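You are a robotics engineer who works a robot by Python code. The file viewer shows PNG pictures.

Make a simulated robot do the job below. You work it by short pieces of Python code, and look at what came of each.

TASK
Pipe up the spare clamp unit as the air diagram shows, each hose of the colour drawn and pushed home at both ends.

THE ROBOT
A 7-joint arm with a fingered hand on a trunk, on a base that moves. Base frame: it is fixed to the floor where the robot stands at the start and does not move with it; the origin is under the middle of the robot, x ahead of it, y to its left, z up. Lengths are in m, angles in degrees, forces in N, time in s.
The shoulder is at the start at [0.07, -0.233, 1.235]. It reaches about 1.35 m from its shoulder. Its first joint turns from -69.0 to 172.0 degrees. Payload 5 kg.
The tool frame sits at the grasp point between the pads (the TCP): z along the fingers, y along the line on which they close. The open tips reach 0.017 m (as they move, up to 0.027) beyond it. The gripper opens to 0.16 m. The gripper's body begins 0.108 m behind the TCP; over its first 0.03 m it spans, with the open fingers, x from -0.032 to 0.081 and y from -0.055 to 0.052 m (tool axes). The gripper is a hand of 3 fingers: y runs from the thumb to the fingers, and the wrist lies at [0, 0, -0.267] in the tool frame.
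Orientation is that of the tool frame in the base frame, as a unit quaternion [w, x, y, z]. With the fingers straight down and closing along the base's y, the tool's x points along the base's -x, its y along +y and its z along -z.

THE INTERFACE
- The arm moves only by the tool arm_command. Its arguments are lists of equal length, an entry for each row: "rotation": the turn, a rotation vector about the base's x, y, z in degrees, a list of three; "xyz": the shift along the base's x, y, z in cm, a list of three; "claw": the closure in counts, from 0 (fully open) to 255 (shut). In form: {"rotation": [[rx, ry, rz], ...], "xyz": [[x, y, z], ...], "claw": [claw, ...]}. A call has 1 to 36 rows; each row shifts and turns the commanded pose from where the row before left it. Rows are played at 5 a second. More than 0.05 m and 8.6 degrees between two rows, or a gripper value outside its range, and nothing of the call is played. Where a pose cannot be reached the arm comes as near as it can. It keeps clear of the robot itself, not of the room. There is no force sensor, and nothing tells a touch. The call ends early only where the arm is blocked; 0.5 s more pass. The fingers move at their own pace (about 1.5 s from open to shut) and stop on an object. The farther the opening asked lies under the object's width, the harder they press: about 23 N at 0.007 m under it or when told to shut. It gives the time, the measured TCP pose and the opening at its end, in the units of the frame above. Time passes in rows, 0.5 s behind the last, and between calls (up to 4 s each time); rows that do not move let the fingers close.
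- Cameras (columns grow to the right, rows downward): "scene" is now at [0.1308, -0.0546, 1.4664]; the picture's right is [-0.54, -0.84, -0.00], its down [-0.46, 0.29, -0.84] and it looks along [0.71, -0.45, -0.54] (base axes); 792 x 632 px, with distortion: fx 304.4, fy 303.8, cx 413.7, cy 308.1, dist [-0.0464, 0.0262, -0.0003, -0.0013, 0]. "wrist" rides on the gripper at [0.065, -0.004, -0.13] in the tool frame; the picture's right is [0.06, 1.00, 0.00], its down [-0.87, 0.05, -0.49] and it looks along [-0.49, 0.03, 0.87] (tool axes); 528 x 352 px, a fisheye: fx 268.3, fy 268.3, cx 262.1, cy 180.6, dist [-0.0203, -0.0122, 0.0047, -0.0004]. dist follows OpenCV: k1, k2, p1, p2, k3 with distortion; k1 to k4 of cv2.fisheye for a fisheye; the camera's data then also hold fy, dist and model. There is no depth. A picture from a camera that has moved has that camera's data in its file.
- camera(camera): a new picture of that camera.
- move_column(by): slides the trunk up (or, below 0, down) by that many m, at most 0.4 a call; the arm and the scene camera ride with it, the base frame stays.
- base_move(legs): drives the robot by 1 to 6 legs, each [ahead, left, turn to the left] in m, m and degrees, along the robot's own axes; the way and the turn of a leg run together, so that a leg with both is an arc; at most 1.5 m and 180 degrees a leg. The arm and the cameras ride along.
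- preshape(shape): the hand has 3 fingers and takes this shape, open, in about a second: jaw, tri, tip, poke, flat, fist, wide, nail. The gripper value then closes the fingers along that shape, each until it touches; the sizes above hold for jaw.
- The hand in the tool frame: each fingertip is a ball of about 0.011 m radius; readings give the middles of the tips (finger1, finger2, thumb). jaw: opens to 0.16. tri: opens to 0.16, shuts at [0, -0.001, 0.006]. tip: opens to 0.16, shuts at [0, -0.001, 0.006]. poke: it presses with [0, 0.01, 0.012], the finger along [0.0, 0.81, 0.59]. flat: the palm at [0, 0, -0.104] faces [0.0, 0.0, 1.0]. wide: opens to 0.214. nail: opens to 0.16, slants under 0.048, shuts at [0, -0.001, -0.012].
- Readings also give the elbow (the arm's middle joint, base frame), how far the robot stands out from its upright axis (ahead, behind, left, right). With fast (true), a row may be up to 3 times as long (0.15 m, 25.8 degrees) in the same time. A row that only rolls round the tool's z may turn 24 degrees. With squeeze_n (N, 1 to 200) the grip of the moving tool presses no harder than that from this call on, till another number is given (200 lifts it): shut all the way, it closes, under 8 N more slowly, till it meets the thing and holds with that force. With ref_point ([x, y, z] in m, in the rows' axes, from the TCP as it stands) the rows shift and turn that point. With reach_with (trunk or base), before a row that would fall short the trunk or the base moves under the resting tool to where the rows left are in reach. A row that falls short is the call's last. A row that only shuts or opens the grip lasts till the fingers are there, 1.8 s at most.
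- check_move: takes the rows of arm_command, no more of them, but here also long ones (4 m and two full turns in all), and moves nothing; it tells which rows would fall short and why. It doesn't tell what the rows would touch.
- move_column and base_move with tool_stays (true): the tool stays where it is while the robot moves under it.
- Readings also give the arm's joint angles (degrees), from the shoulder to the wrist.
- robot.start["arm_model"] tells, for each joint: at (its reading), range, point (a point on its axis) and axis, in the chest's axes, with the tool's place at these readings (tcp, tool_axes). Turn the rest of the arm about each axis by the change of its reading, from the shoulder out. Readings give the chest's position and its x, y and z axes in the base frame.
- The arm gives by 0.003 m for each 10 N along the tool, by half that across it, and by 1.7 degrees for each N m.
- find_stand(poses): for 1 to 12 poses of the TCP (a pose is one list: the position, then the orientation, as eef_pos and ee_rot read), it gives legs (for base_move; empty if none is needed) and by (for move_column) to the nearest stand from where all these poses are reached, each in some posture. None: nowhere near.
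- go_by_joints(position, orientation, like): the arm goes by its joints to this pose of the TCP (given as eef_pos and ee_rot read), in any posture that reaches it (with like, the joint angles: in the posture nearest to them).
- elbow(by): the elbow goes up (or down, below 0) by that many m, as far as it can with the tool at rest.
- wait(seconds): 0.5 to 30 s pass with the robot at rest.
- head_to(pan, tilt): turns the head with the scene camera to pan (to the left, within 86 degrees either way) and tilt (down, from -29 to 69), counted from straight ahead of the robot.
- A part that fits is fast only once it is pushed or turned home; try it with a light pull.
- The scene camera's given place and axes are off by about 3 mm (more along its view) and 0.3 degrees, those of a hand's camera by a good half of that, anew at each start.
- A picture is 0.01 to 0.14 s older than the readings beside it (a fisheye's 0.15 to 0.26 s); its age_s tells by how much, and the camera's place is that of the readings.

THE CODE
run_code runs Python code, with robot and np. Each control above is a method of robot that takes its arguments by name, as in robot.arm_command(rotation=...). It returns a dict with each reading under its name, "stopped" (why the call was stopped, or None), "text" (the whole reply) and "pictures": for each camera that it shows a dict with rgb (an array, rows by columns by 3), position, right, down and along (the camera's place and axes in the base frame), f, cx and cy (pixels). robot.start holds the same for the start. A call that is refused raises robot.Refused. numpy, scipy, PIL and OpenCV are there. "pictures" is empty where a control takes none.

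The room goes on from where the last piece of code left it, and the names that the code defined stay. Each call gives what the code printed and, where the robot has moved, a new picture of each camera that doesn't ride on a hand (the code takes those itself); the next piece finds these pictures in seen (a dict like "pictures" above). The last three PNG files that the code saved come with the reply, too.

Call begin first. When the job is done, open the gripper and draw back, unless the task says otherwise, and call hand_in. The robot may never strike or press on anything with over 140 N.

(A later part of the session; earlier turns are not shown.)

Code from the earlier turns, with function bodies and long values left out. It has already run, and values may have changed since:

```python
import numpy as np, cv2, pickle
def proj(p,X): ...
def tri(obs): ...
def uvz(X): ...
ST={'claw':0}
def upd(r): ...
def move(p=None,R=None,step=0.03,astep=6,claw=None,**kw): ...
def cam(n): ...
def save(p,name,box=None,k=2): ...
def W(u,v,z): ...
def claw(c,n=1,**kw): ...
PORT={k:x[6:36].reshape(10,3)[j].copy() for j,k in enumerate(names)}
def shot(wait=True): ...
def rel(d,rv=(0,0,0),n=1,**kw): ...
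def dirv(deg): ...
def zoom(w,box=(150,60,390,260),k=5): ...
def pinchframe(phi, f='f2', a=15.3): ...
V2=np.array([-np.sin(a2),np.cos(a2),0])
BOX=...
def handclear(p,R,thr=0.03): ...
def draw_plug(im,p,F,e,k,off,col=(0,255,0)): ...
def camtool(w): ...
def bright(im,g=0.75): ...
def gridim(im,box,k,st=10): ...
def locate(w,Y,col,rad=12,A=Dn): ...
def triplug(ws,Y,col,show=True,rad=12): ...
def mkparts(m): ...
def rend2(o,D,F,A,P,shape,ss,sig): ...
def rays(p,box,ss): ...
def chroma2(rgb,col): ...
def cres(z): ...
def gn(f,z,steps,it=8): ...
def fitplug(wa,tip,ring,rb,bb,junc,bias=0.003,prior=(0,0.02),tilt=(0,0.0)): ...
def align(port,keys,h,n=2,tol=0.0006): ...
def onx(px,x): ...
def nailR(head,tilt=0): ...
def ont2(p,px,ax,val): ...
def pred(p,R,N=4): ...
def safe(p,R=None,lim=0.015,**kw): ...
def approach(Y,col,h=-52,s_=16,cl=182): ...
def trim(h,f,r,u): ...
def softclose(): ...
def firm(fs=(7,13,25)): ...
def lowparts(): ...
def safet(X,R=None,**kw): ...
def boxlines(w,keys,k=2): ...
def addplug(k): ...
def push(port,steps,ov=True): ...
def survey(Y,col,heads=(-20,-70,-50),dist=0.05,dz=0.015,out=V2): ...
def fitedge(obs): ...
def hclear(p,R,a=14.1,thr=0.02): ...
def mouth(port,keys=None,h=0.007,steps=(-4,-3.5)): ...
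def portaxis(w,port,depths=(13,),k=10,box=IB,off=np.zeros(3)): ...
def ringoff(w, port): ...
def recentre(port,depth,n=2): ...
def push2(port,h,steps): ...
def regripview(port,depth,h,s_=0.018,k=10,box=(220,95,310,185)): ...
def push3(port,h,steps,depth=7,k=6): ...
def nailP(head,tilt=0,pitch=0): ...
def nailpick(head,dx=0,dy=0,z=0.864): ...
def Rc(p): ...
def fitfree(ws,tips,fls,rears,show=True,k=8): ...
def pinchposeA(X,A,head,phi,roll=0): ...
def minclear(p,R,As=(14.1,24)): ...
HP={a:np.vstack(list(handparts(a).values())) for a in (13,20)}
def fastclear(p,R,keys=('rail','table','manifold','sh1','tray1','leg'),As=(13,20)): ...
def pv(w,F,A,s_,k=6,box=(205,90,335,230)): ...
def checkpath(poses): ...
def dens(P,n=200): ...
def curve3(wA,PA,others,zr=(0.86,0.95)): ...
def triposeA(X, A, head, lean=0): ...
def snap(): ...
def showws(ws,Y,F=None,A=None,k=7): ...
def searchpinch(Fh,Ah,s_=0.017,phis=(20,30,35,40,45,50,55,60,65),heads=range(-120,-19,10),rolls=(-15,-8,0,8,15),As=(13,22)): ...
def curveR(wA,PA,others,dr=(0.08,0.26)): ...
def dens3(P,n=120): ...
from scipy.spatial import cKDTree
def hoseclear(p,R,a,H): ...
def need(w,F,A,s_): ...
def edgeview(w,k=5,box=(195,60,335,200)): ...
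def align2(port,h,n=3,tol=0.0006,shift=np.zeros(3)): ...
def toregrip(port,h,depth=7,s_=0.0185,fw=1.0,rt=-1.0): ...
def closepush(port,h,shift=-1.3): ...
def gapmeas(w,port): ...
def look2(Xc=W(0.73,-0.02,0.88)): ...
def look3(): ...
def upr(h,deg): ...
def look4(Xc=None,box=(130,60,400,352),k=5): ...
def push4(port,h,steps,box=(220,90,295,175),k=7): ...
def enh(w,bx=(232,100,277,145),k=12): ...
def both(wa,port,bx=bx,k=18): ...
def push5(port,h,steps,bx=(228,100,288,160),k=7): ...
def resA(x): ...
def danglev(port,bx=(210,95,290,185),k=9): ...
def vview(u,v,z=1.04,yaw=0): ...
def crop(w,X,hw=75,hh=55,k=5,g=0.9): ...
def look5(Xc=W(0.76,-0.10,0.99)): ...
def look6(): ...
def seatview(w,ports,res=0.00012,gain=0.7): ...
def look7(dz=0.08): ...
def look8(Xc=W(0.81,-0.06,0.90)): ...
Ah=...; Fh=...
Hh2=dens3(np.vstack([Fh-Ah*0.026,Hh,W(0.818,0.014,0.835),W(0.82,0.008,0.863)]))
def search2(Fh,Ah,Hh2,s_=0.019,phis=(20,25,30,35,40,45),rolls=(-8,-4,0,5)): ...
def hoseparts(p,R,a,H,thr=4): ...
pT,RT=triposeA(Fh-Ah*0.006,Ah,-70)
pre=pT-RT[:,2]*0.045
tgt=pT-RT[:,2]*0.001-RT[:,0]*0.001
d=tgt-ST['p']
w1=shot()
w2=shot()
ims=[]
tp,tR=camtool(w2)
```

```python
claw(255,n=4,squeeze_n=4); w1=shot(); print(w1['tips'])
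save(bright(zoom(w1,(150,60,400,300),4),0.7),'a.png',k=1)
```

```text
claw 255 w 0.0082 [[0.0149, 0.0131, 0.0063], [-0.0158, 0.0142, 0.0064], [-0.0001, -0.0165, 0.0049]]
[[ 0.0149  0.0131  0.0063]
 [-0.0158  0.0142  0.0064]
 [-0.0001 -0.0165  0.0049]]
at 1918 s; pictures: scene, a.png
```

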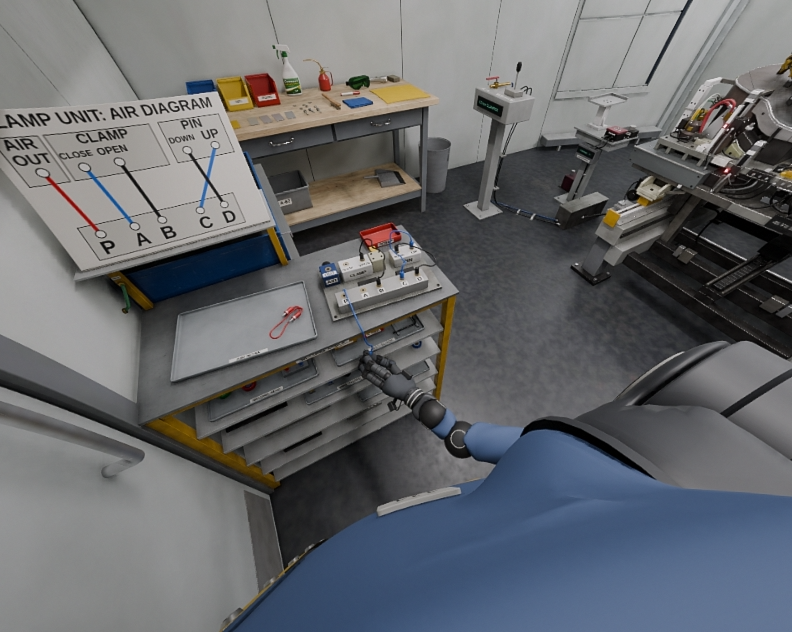

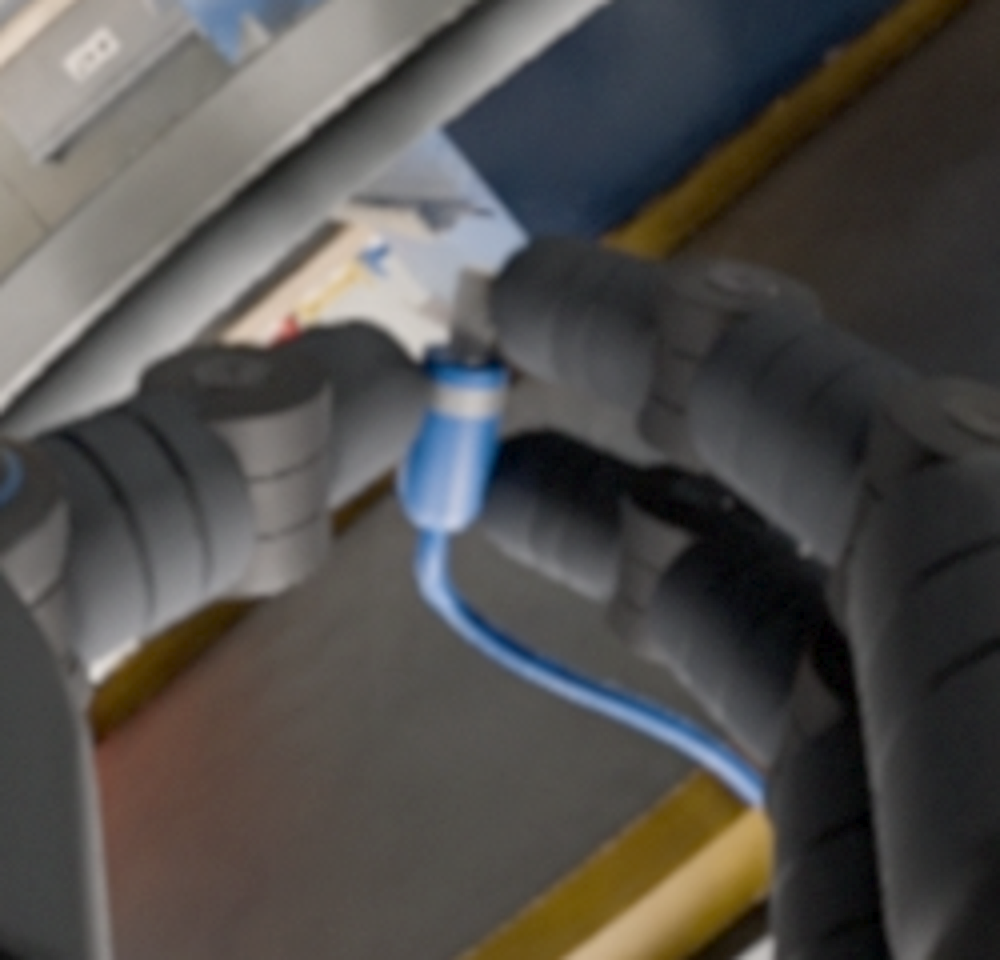

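```python
def vec(u,v,z):
    a=W(u,v,z)-W(0,0,0); return a/np.linalg.norm(a)
K0=W(0.805,-0.008,0.755); print('tcp from kink',((ST['p']-K0)@ST['R']*1000).round(1))
ims=[]
for A2,K in [(vec(0.25,0.1,-0.96),W(0.810,0.003,0.753)),(vec(-0.25,-0.05,-0.96),W(0.816,0.012,0.753)),(vec(-0.70,-0.15,-0.70),W(0.819,0.016,0.753))]:
    p2,R2=triposeA(K+A2*0.038,A2,-65)
    safe(p2,R2,step=0.006,astep=5); w_=shot(); ims.append(bright(zoom(w_,(150,60,400,340),2),0.7))
save(np.hstack(ims),'a.png',k=1)
s=cam('scene'); q=proj(s,W(0.82,-0.03,0.82)).astype(int); save(zoom(s,(q[0]-60,q[1]-60,q[0]+60,q[1]+70),7),'b.png',k=1)
```

```text
tcp from kink [ 39.4  -4.5 -10.3]
pred {'h_sh1': 0.018} [ -6.  39. -52. 107.  35.   6. -49.]
at [ 0.7643 -0.2881  0.7188] err mm [-1.3  0.4  2.2] deg 0.5 w 0.0082 J [-6.2, 39.4, -51.9, 107.9, 34.9, 5.0, -49.7]
pred {'h_sh1': 0.013} [ -4.  43. -56. 110.  37.  -0. -78.]
at [ 0.7552 -0.2826  0.7144] err mm [ 0.5 -2.  -1.9] deg 0.4 w 0.0082 J [-3.4, 42.9, -56.3, 109.8, 37.2, -0.4, -77.7]
pred {'h_sh1': 0.012} [  -3.   43.  -59.  113.   43.   -8. -110.]
at [ 0.7415 -0.2741  0.726 ] err mm [-0.6  1.2 -0.3] deg 0.1 w 0.0082 J [-3.0, 43.4, -58.4, 113.5, 43.1, -8.2, -110.9]
at 1926 s; pictures: scene, a.png, b.png
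```

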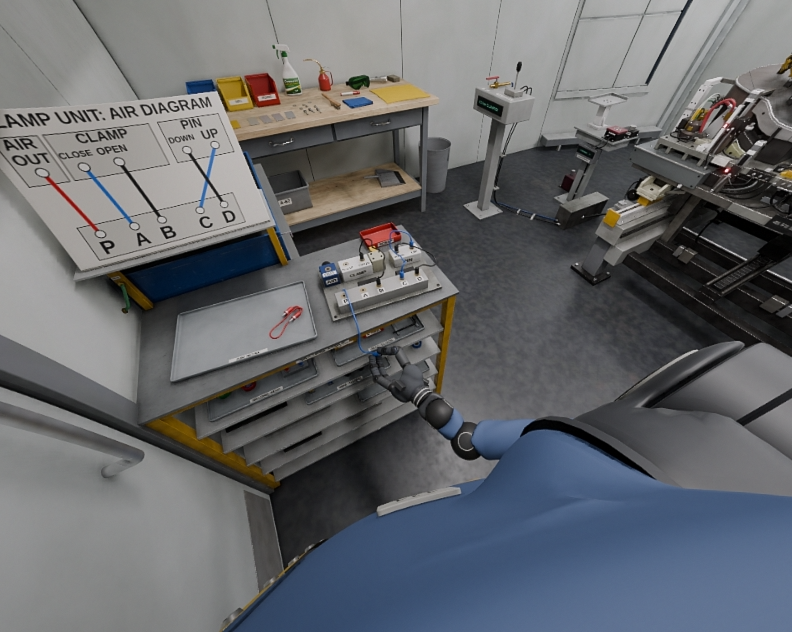

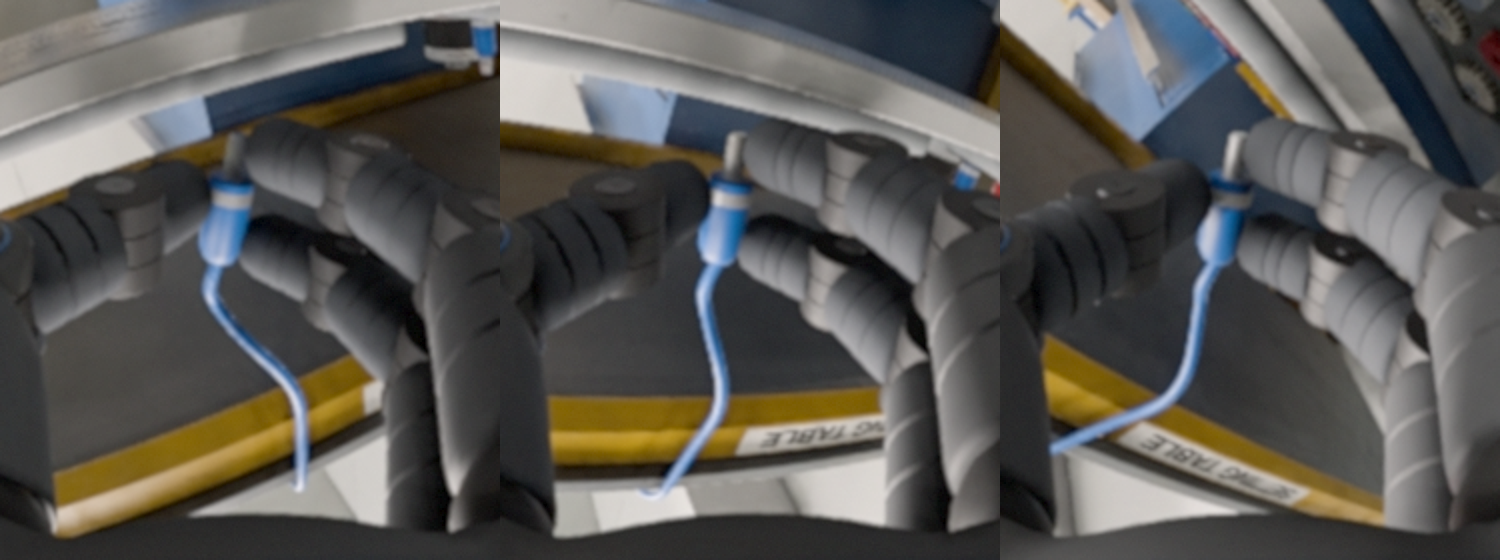

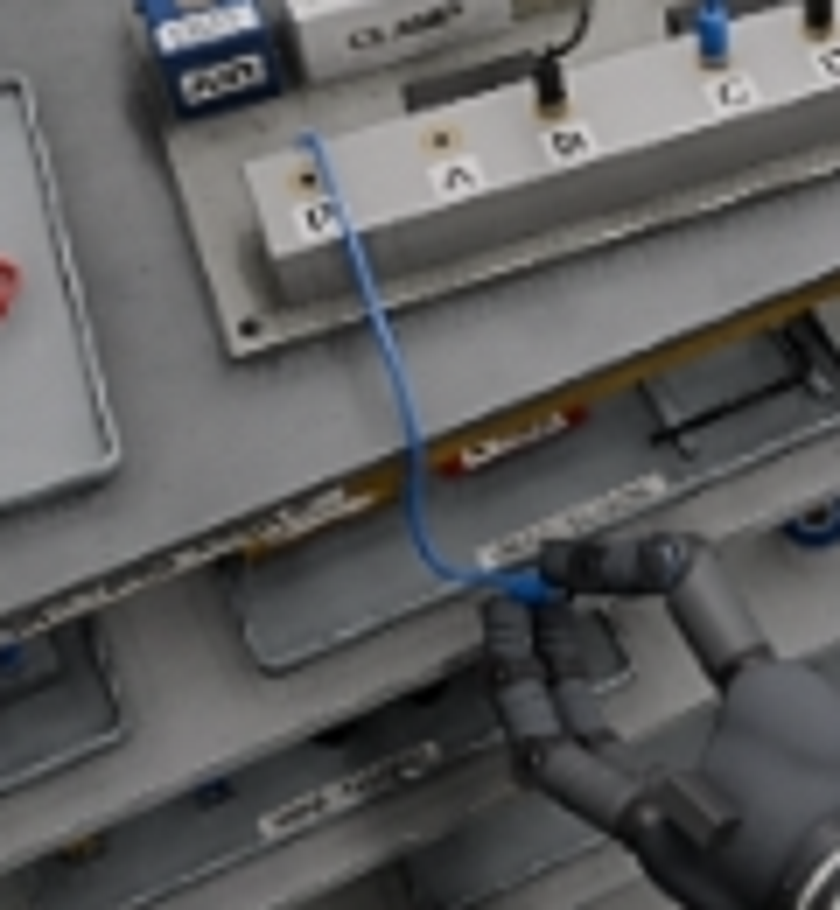

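```python
A2=vec(-0.55,-0.12,-0.83); K=W(0.830,0.017,0.752)
p2,R2=triposeA(K+A2*0.038,A2,-65)
safe(p2,R2,step=0.005,astep=5); w1=shot()
upd(robot.arm_command(rotation=[[0,0,0]]*8,xyz=[[0,0,0]]*8,claw=[240,234,228,220,210,200,188,175])); ST['claw']=175
robot.wait(seconds=1.0); w2=shot()
rel(-ST['R'][:,2]*0.045,n=6); robot.wait(seconds=1.0); w3=shot()
save(np.hstack([bright(zoom(w_,(150,60,400,340),2),0.7) for w_ in (w1,w2,w3)]),'a.png',k=1)
s=cam('scene'); q=proj(s,W(0.82,-0.03,0.82)).astype(int); save(zoom(s,(q[0]-60,q[1]-60,q[0]+60,q[1]+70),7),'b.png',k=1)
```

```text
pred {'h_sh1': 0.015} [ -3.  43. -58. 112.  40.  -6. -99.]
at [ 0.7558 -0.2795  0.72  ] err mm [-2.5 -0.  -0.6] deg 0.5 w 0.0081 J [-3.1, 42.5, -57.8, 112.3, 40.4, -6.0, -99.7]
at 1941 s; pictures: scene, a.png, b.png
```

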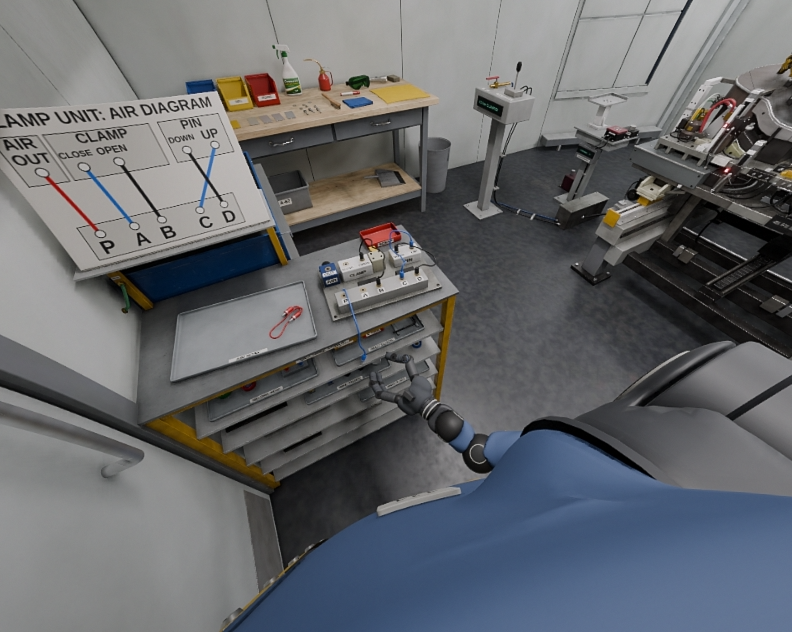

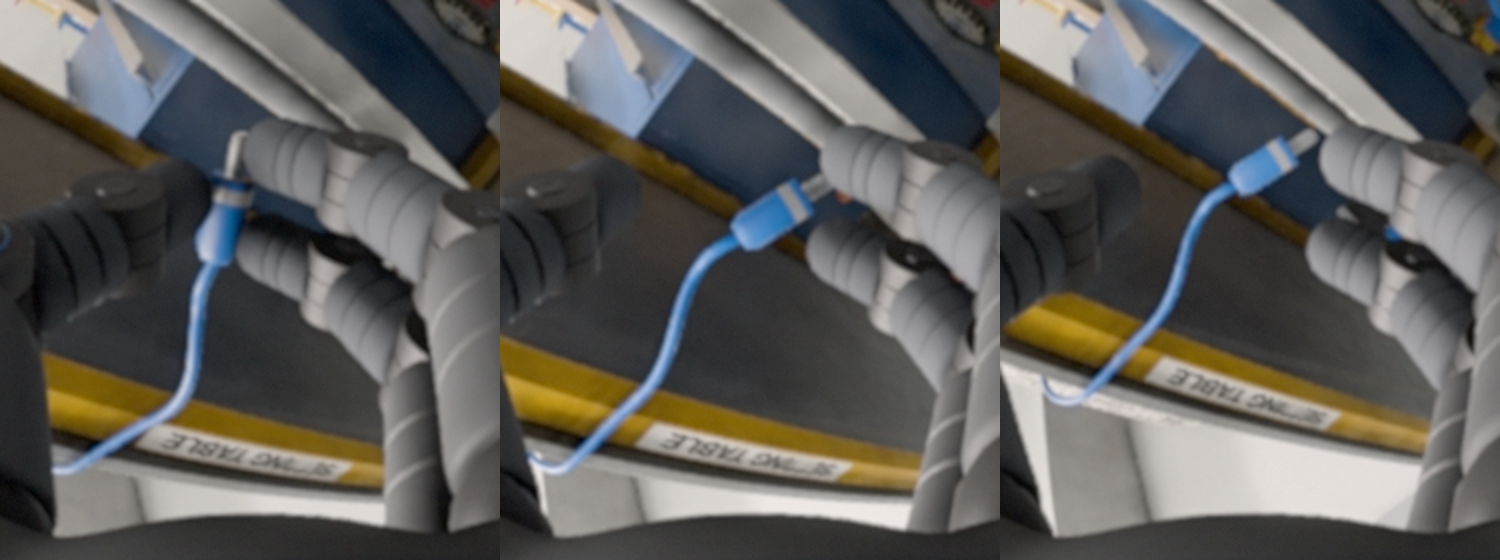

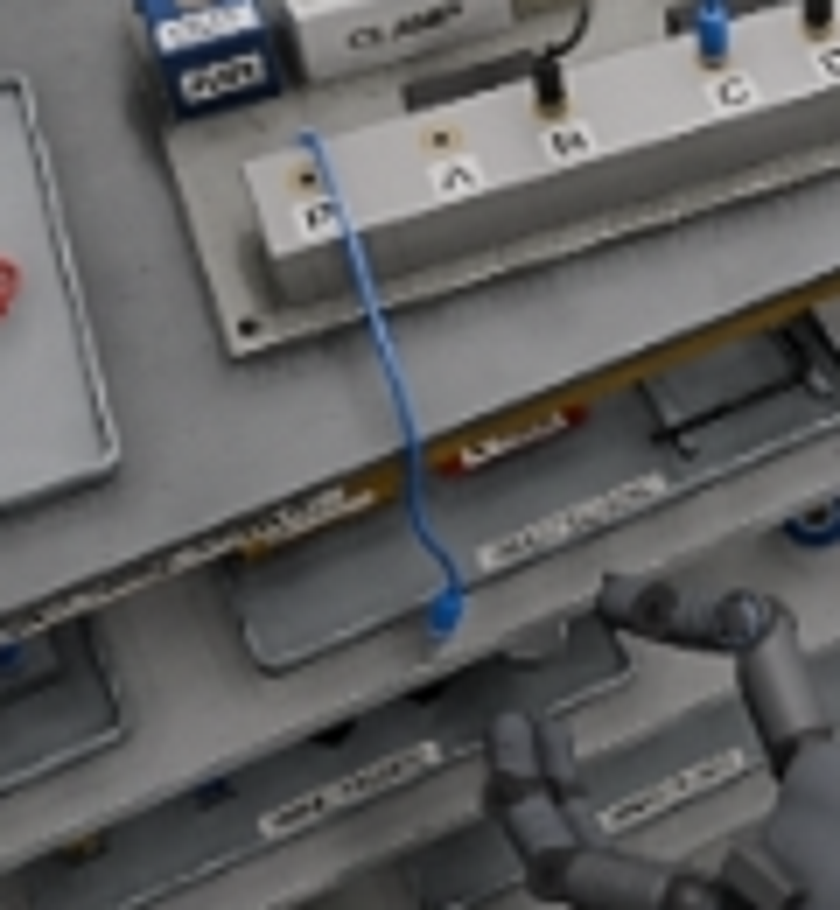

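```python
Y,rr=tri([(w2,np.array([150+(770-500)/2,60+215/2])),(w3,np.array([150+(1262-1000)/2,60+168/2]))]); print(uvz(Y),rr)
Y=W(0.822,0.006,0.720)
PHI=45; c,e,l,n=pinchframe(PHI,'f1')
rel(V2*0.015,n=2)
ws=survey(Y,'blue',heads=(-85,-20,-55),dist=0.05,dz=0.012)
showws(ws,Y)
```

```text
[ 0.8596 -0.0279  0.7288] [array([-0.6,  0.1]), array([ 0.5, -0.1])]
at [ 0.7777 -0.2475  0.7398] err mm [-0.3  0.5 -0.9] deg 0.4 w 0.0509 J [-6.5, 28.3, -44.4, 129.2, 44.4, -65.2, -59.0]
at [ 0.7357 -0.2472  0.7406] err mm [ 1.3 -0.8 -0.1] deg 0.2 w 0.0508 J [15.1, 55.0, -38.5, 117.2, -49.7, -11.0, -15.8]
at [ 0.7519 -0.2475  0.7411] err mm [-0.8  1.4  0.4] deg 0.4 w 0.0508 J [2.3, 49.8, -36.3, 127.8, -28.5, -44.0, -3.7]
at 1951 s; pictures: scene, a.png
```

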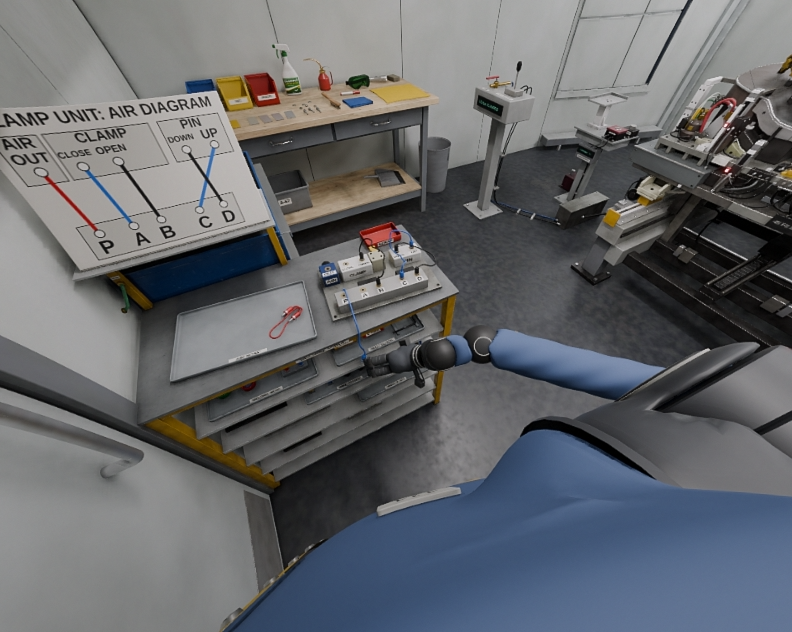

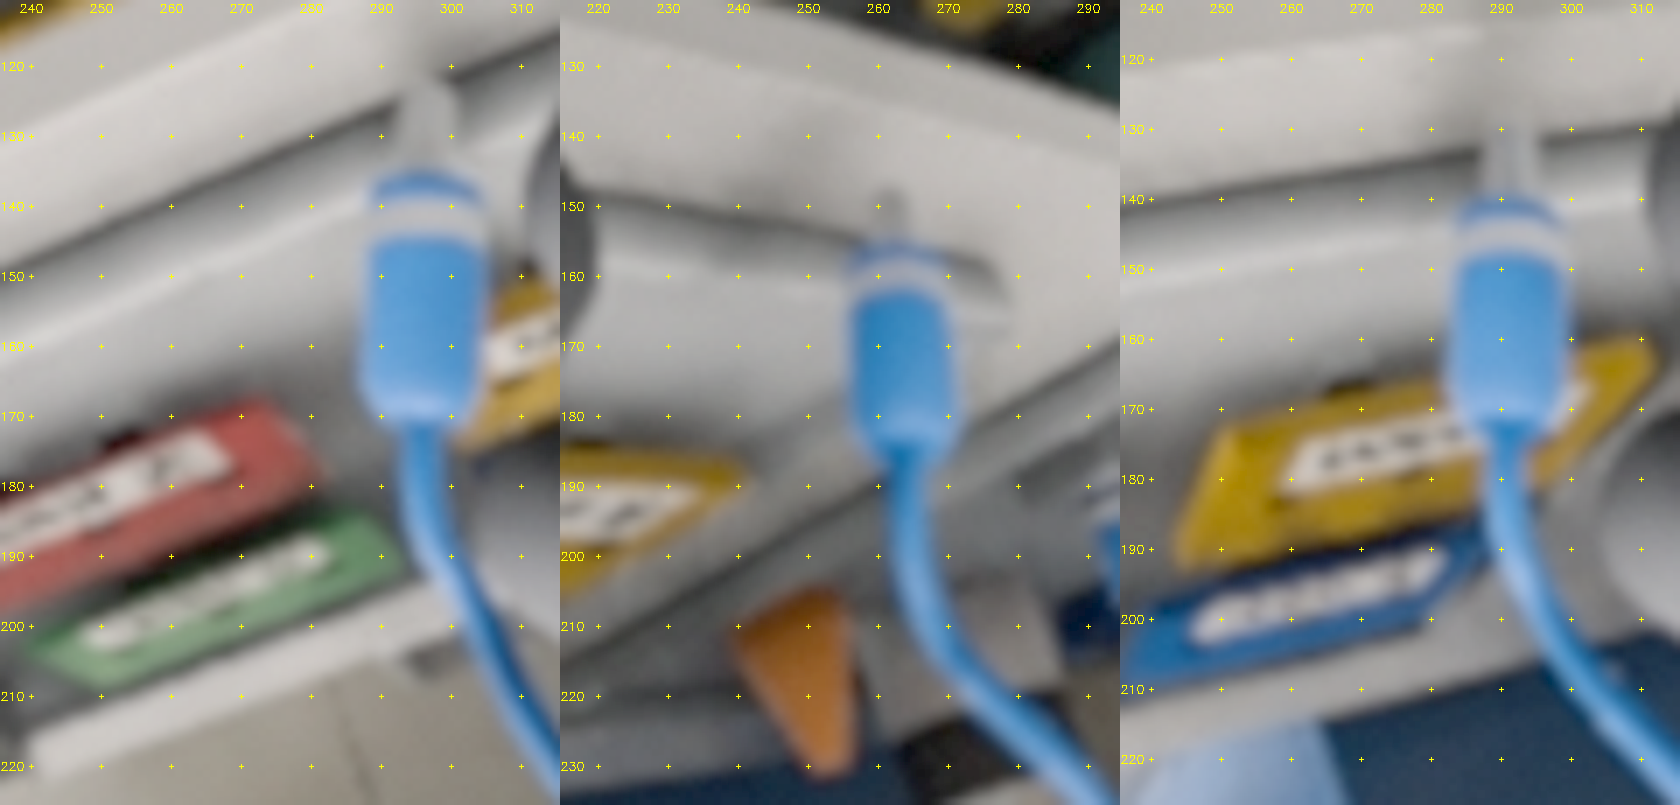

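```python
Fh,Ah=fitfree(ws,[(296.8,123.5),(261.5,149),(291.2,127)],[(296.5,138.3),(262.3,159),(291.2,143)],[(295.7,170),(263.7,183.5),(290.6,171)])
ims=[]
for w_ in ws:
    box=(220,150,400,350); ims.append(gridim(bright(zoom(w_,box,3),0.6),box,3))
save(np.hstack(ims),'b.png',k=1)
```

```text
T [0.8462 0.0037 0.6967] [array([-0.8, -2.3]), array([ 0.3, -1.1]), array([0.4, 3.5])] 
F [0.8412 0.0032 0.7091] [array([-0.7, -1.4]), array([0.1, 0.4]), array([0.2, 1. ])] 
B [0.8316 0.0022 0.7325] [array([-0.5, -1.3]), array([0.2, 0.2]), array([0.1, 1.1])] 0.03868763960600584
F [0.8414 0.0029 0.7088] [ 0.8391 -0.0617  0.7088] A [ 0.3839  0.0217 -0.9231] tilt 22.615730954338748 rms 0.8042626489902911
at 1951 s; pictures: a.png, b.png
```

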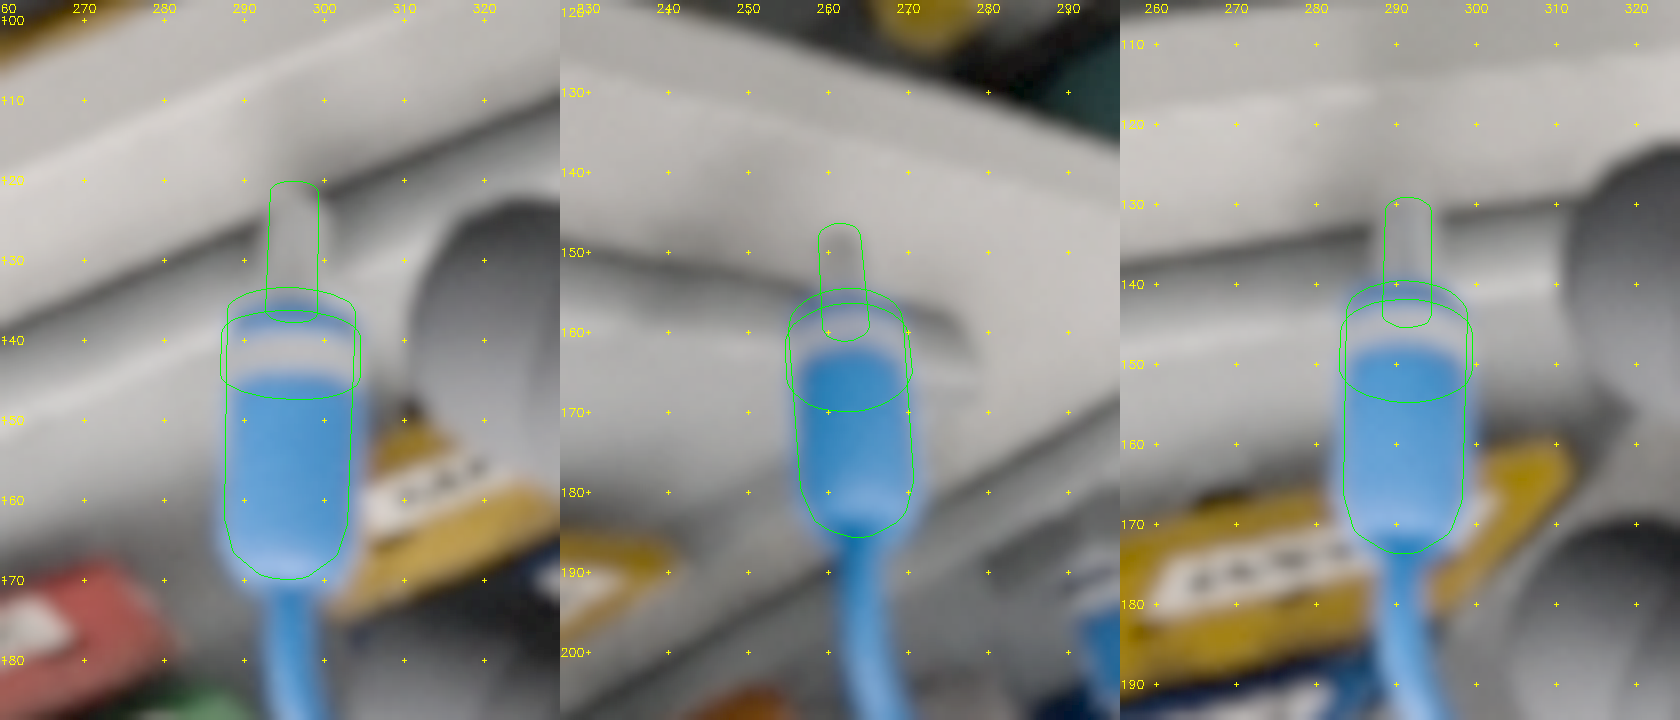

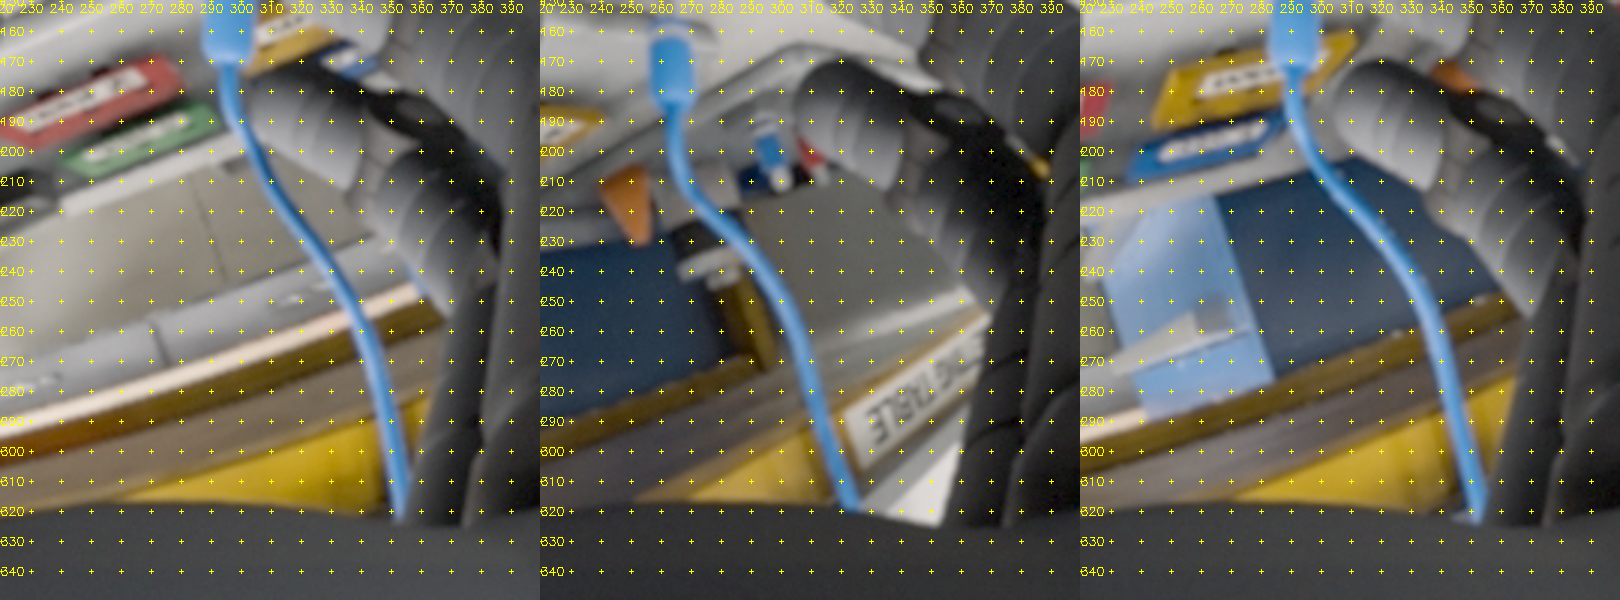

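```python
P0=np.array([(295.7,172),(296,183),(299,193),(304,203),(311,214),(320,225),(329,238),(337,251),(343,265),(348,284),(351.5,302),(353.5,320)],float)
P1=np.array([(263.7,185),(263.8,197),(265.5,208),(270,216),(277,222),(286,230),(295,241),(302,252),(307,266),(312,284),(317.5,302),(324,319)],float)
P2=np.array([(290.6,172),(291,183),(293.5,194),(298,204),(304,213),(312,221),(321,229),(329,239),(336,253),(341,270),(346,290),(350.5,308),(353,318)],float)
Hh=curveR(ws[2],P2,[(ws[0],P0),(ws[1],P1)])
Hh2=dens3(np.vstack([Hh,W(0.83,0.008,0.862)]))
search2(Fh,Ah,Hh2,phis=(20,25,30,35,40),rolls=(-12,-8,-4,0,5))
```

```text
[290.6 172. ] [0.8313 0.0025 0.7326] 3.6
[291. 183.] [0.8292 0.0009 0.7408] 0.6
[293.5 194. ] [ 0.8285 -0.0002  0.7494] 1.5
[298. 204.] [ 0.8291 -0.0001  0.7578] 1.3
[304. 213.] [0.8296 0.0027 0.7661] 0.9
[312. 221.] [0.8316 0.0062 0.7739] 1.3
[321. 229.] [0.8346 0.0091 0.7818] 0.7
[329. 239.] [0.837  0.0108 0.7906] 1.2
[336. 253.] [0.8386 0.0108 0.8018] 0.8
[341. 270.] [0.8387 0.0095 0.8149] 0.3
[346. 290.] [0.8371 0.0098 0.83  ] 0.4
[350.5 308. ] [0.8352 0.0109 0.8437] 0.7
[353. 318.] [0.8339 0.012  0.8514] 3.3
20 []
25 []
30 [(1.9, 3.7, 5.9, -40.0, -12.0), (1.9, 1.9, 11.3, -50.0, -12.0), (-1.6, -1.6, 5.3, -50.0, -8.0)]
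35 [(5.5, 5.5, 13.1, -40.0, -12.0), (3.1, 10.5, 7.1, -30.0, -12.0), (1.3, 1.3, 15.7, -50.0, -12.0), (1.3, 1.3, 7.9, -40.0, -8.0)]
40 [(8.4, 8.4, 13.1, -40.0, -12.0), (7.4, 7.4, 11.9, -30.0, -12.0), (5.1, 5.1, 11.4, -40.0, -8.0), (4.7, 4.7, 11.2, -30.0, -8.0)]
at 1951 s; pictures: none, as the robot has not moved
```

```python
s=cam('scene'); q=proj(s,W(0.82,-0.03,0.80)).astype(int); box=(q[0]-45,q[1]-50,q[0]+45,q[1]+50); k=9
im=bright(zoom(s,box,k),0.7).copy()
for X in Hh: cv2.circle(im,tuple(np.round((proj(s,X)-box[:2]+.5)*k).astype(int)),2,(255,0,0),-1)
draw_plug(im,s,Fh,Ah,k,box[:2])
for kk in 'PAB': cv2.circle(im,tuple(np.round((proj(s,PORT[kk])-box[:2]+.5)*k).astype(int)),3,(0,255,0),-1)
save(im,'a.png',k=1)
search2(Fh,Ah,Hh2,phis=(25,28,31,34),rolls=(-24,-20,-16,-12))
```

```text
25 [(9.9, 9.9, 14.8, -40.0, -20.0), (9.8, 9.8, 14.7, -50.0, -20.0), (9.4, 9.4, 19.5, -40.0, -24.0), (9.4, 9.4, 18.1, -50.0, -24.0)]
28 [(10.0, 10.0, 17.2, -40.0, -20.0), (9.9, 9.9, 17.3, -50.0, -20.0), (9.6, 10.0, 13.6, -30.0, -20.0), (9.5, 9.5, 19.5, -40.0, -24.0)]
31 [(10.0, 10.0, 19.0, -50.0, -20.0), (10.0, 10.0, 17.1, -40.0, -20.0), (10.0, 10.0, 14.9, -30.0, -20.0), (9.5, 9.5, 21.0, -50.0, -24.0)]
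34 [(10.1, 10.1, 14.3, -30.0, -20.0), (10.0, 10.0, 18.8, -50.0, -20.0), (10.0, 10.0, 17.2, -40.0, -20.0), (9.7, 9.7, 15.0, -40.0, -16.0)]
at 1951 s; pictures: a.png
```

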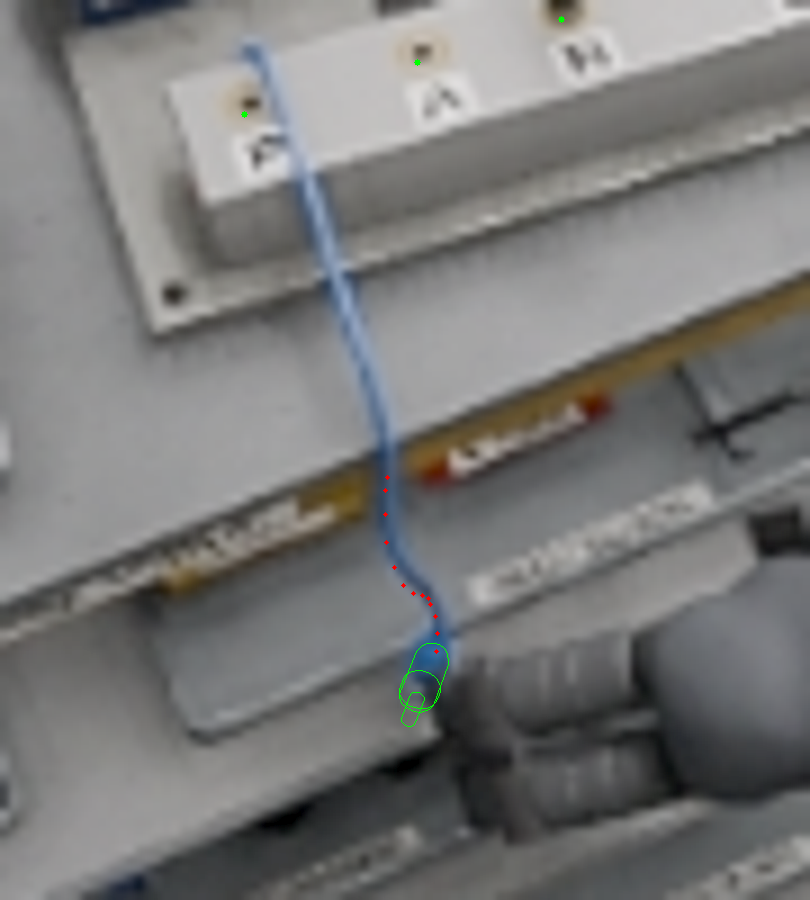

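```python
TH=cKDTree(Hh2)
for phi in (27,30,33):
  for roll in (-10,-13,-16):
    out=[]
    for head in (-55,-50,-45,-40,-35):
        p_,R_=pinchposeA(Fh-Ah*0.019,Ah,head,phi,roll)
        oc=fastclear(p_,R_,('rail','table','sh1','tray1','manifold'),(13,22,32))
        hc_=min(TH.query(p_+HP[a]@R_.T)[0].min()*1e3-2 for a in (22,32))
        out.append('%d: h%.1f o%.1f'%(head,hc_,oc))
    print(phi,roll,out)
p_,R_=pinchposeA(Fh-Ah*0.019,Ah,-43,29,-14)
print(hoseparts(p_,R_,22,Hh2,12),hoseparts(p_,R_,32,Hh2,12),hoseparts(p_,R_,14.1,Hh2,12),handclear(p_,R_,0.03))
print(checkpath([(p_-dirv(-43)*0.035,R_),(p_,R_)]),pred(p_,R_))
```

```text
27 -10 ['-55: h-0.1 o3.3', '-50: h-0.9 o1.9', '-45: h0.1 o-0.8', '-40: h1.7 o-2.3', '-35: h3.0 o-2.2']
27 -13 ['-55: h1.3 o5.4', '-50: h2.5 o6.6', '-45: h3.6 o4.5', '-40: h5.4 o2.4', '-35: h6.8 o0.7']
27 -16 ['-55: h4.0 o7.8', '-50: h6.4 o11.9', '-45: h7.5 o10.4', '-40: h9.2 o8.8', '-35: h10.4 o7.1']
30 -10 ['-55: h-1.0 o5.9', '-50: h-0.1 o8.3', '-45: h-0.2 o5.3', '-40: h1.2 o2.1', '-35: h3.5 o-1.1']
30 -13 ['-55: h1.2 o8.1', '-50: h2.9 o12.8', '-45: h3.7 o10.4', '-40: h5.0 o7.8', '-35: h7.0 o5.0']
30 -16 ['-55: h5.3 o10.4', '-50: h6.6 o15.4', '-45: h7.6 o15.5', '-40: h8.8 o13.4', '-35: h10.5 o11.2']
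33 -10 ['-55: h-1.4 o8.5', '-50: h-1.0 o13.0', '-45: h0.2 o11.2', '-40: h2.3 o7.6', '-35: h4.8 o3.8']
33 -13 ['-55: h2.1 o10.7', '-50: h2.5 o15.4', '-45: h3.7 o14.6', '-40: h5.8 o13.2', '-35: h8.0 o9.9']
33 -16 ['-55: h5.8 o13.0', '-50: h6.4 o17.2', '-45: h7.5 o15.8', '-40: h9.4 o15.0', '-35: h10.5 o14.8']
{'f2mj': (np.float64(5.6), np.float64(0.803)), 'ttip': (np.float64(10.7), np.float64(0.733)), 'f2prox': (np.float64(6.8), np.float64(0.804))} {'f2mj': (np.float64(11.1), np.float64(0.805)), 'f2prox': (np.float64(9.9), np.float64(0.806))} {'f1tip': (np.float64(6.9), np.float64(0.733)), 'f2tip': (np.float64(10.3), np.float64(0.745)), 'f2mj': (np.float64(1.5), np.float64(0.802)), 'ttip': (np.float64(3.3), np.float64(0.733)), 'f2prox': (np.float64(5.3), np.float64(0.803))} {'rail': (0.017, 'palm'), 'tray1': (0.023, 'tnail'), 'sh1': (0.028, 'tnail'), 'table': (0.009, 'box')}
every row is in reach ({'h_rail': 0.017, 'h_table': 0.009}, array([ 12.,  46., -38., 120., -41., -35.,   1.]))
at 1951 s; pictures: scene
```

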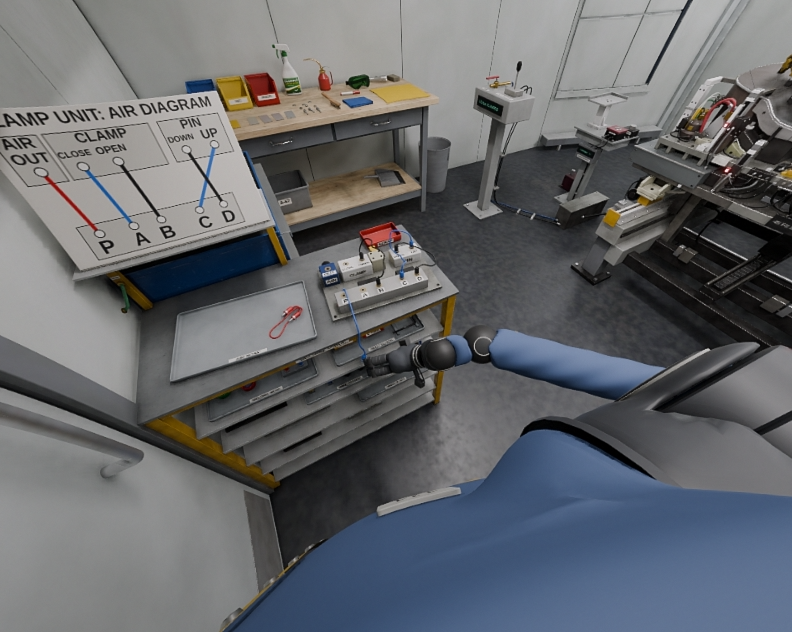

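```python
PHI=30; c,e,l,n=pinchframe(PHI,'f1'); HD=-45
pP,RP=pinchposeA(Fh-Ah*0.019,Ah,HD,PHI,-13)
back=-dirv(-60)
for dd in (0.04,0.02,0.01): print(dd,hoseclear(pP+back*dd,RP,32,Hh2))
safe(pP+back*0.04,RP,step=0.015,claw=185)
safe(pP+back*0.018,RP,step=0.008,claw=196); w1=shot()
im1=pv(w1,Fh,Ah,0.019)
save(im1,'a.png',k=1)
```

```text
0.04 (np.float64(20.1), 'f2tip')
0.02 (np.float64(14.4), 'f2tip')
0.01 (np.float64(11.6), 'f2mj')
at [ 0.7684 -0.266   0.7349] err mm [0.3 0.3 0.2] deg 0.3 w 0.0432 J [7.4, 49.3, -37.1, 124.0, -37.6, -35.0, 1.7]
at [ 0.771  -0.2901  0.7345] err mm [-0.3 -2.  -0.2] deg 0.2 w 0.0376 J [9.7, 47.2, -37.7, 121.9, -39.0, -35.3, 1.7]
need (tool x,y,z) [-10.8   2.3   8.6]
at 1954 s; pictures: scene, a.png
```

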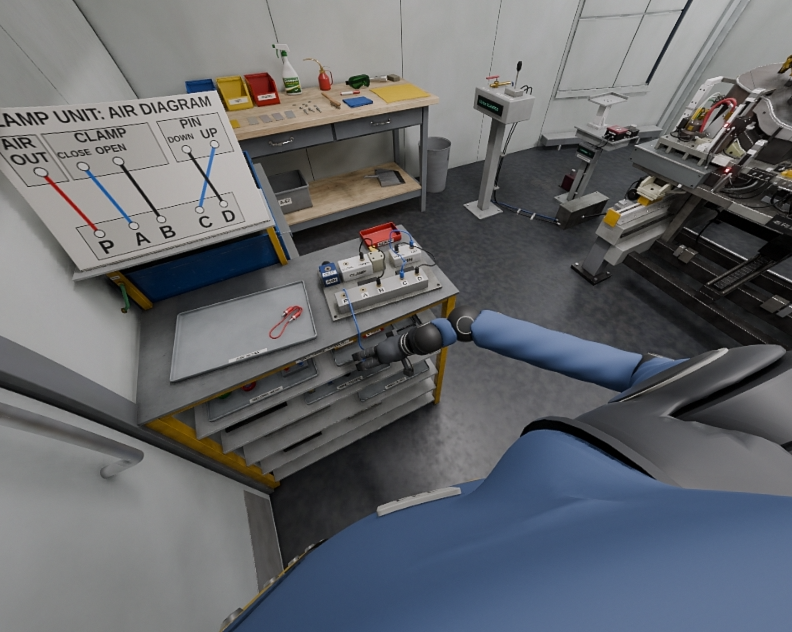

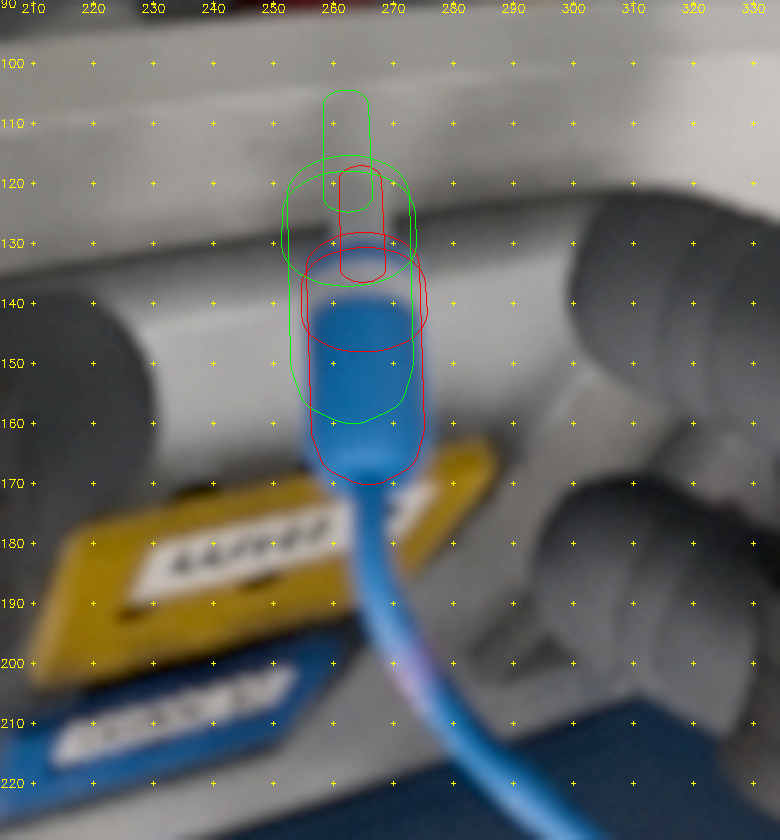

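```python
d=need(w1,Fh,Ah,0.019); rel(d,n=4); w1=shot(); d=need(w1,Fh,Ah,0.019); print((d*1e3).round(1))
if np.linalg.norm(d)>0.0008: rel(d); w1=shot()
im1=pv(w1,Fh,Ah,0.019)
claw(218,squeeze_n=4); w2=shot(); im2=pv(w2,Fh,Ah,0.019)
save(np.hstack([im1,im2]),'a.png',k=1)
```

```text
[-0.3 -2.1  1. ]
need (tool x,y,z) [ 0.6 -0.1 -0.3]
claw 218 w 0.024 [[0.0153, 0.0226, 0.0057], [-0.0145, 0.0226, 0.0057], [0.0, -0.022, 0.0039]]
need (tool x,y,z) [ 0.6  0.  -0.3]
at 1958 s; pictures: scene, a.png
```

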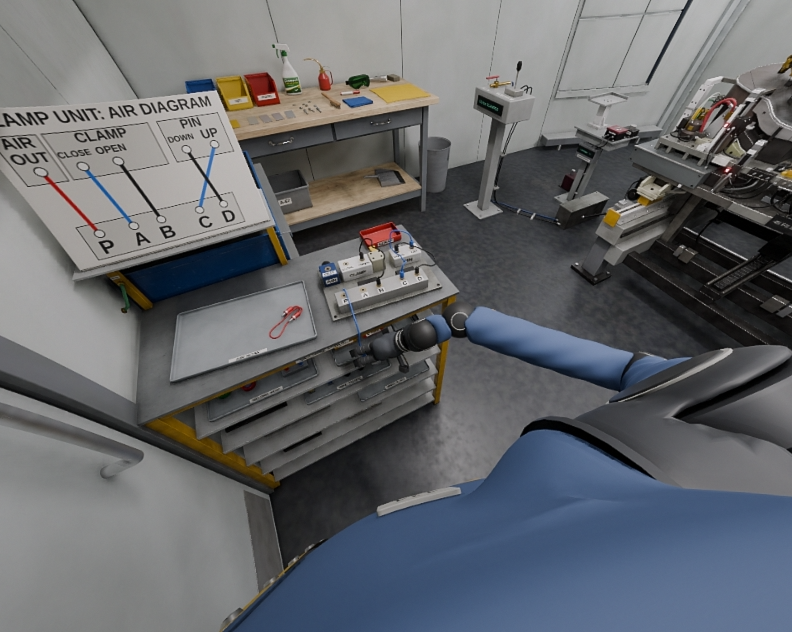

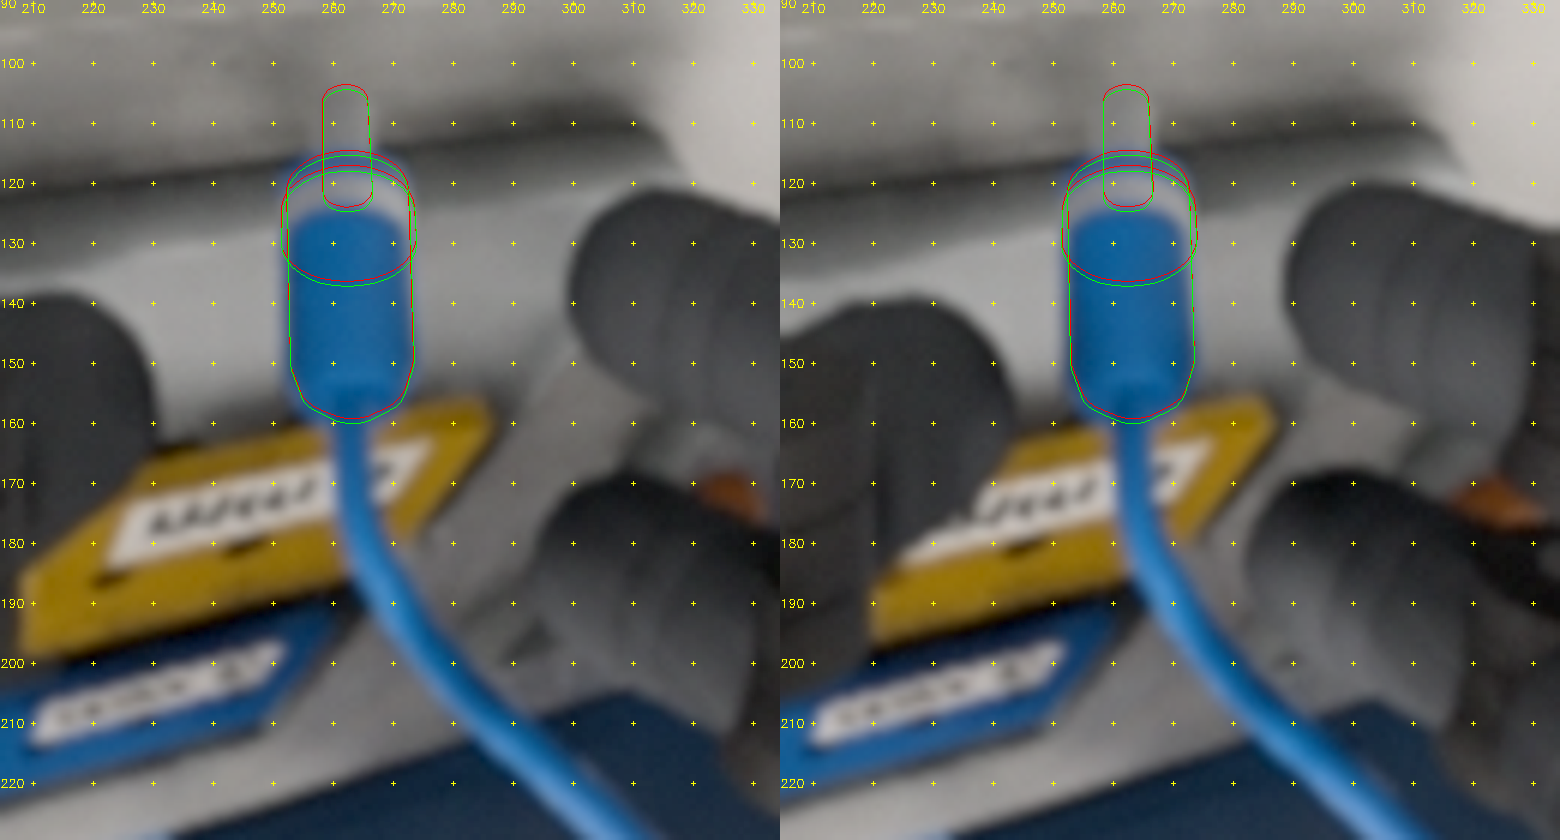

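```python
rel(ST['R'][:,0]*0.0004)
claw(228,squeeze_n=4); w1=shot(); im1=pv(w1,Fh,Ah,0.019)
claw(255,n=4,squeeze_n=4); w2=shot(); im2=pv(w2,Fh,Ah,0.019)
save(np.hstack([im1,im2]),'a.png',k=1)
```

```text
claw 228 w 0.017 [[0.0152, 0.0194, 0.0061], [-0.0156, 0.0175, 0.0059], [0.0003, -0.0198, 0.0052]]
need (tool x,y,z) [ 0.6  0.  -0.4]
claw 255 w 0.0003 [[0.0153, 0.0146, 0.0074], [-0.0158, 0.0041, 0.0055], [-0.0001, -0.0134, 0.0052]]
need (tool x,y,z) [ 0.6 -0.  -0.4]
at 1962 s; pictures: scene, a.png
```

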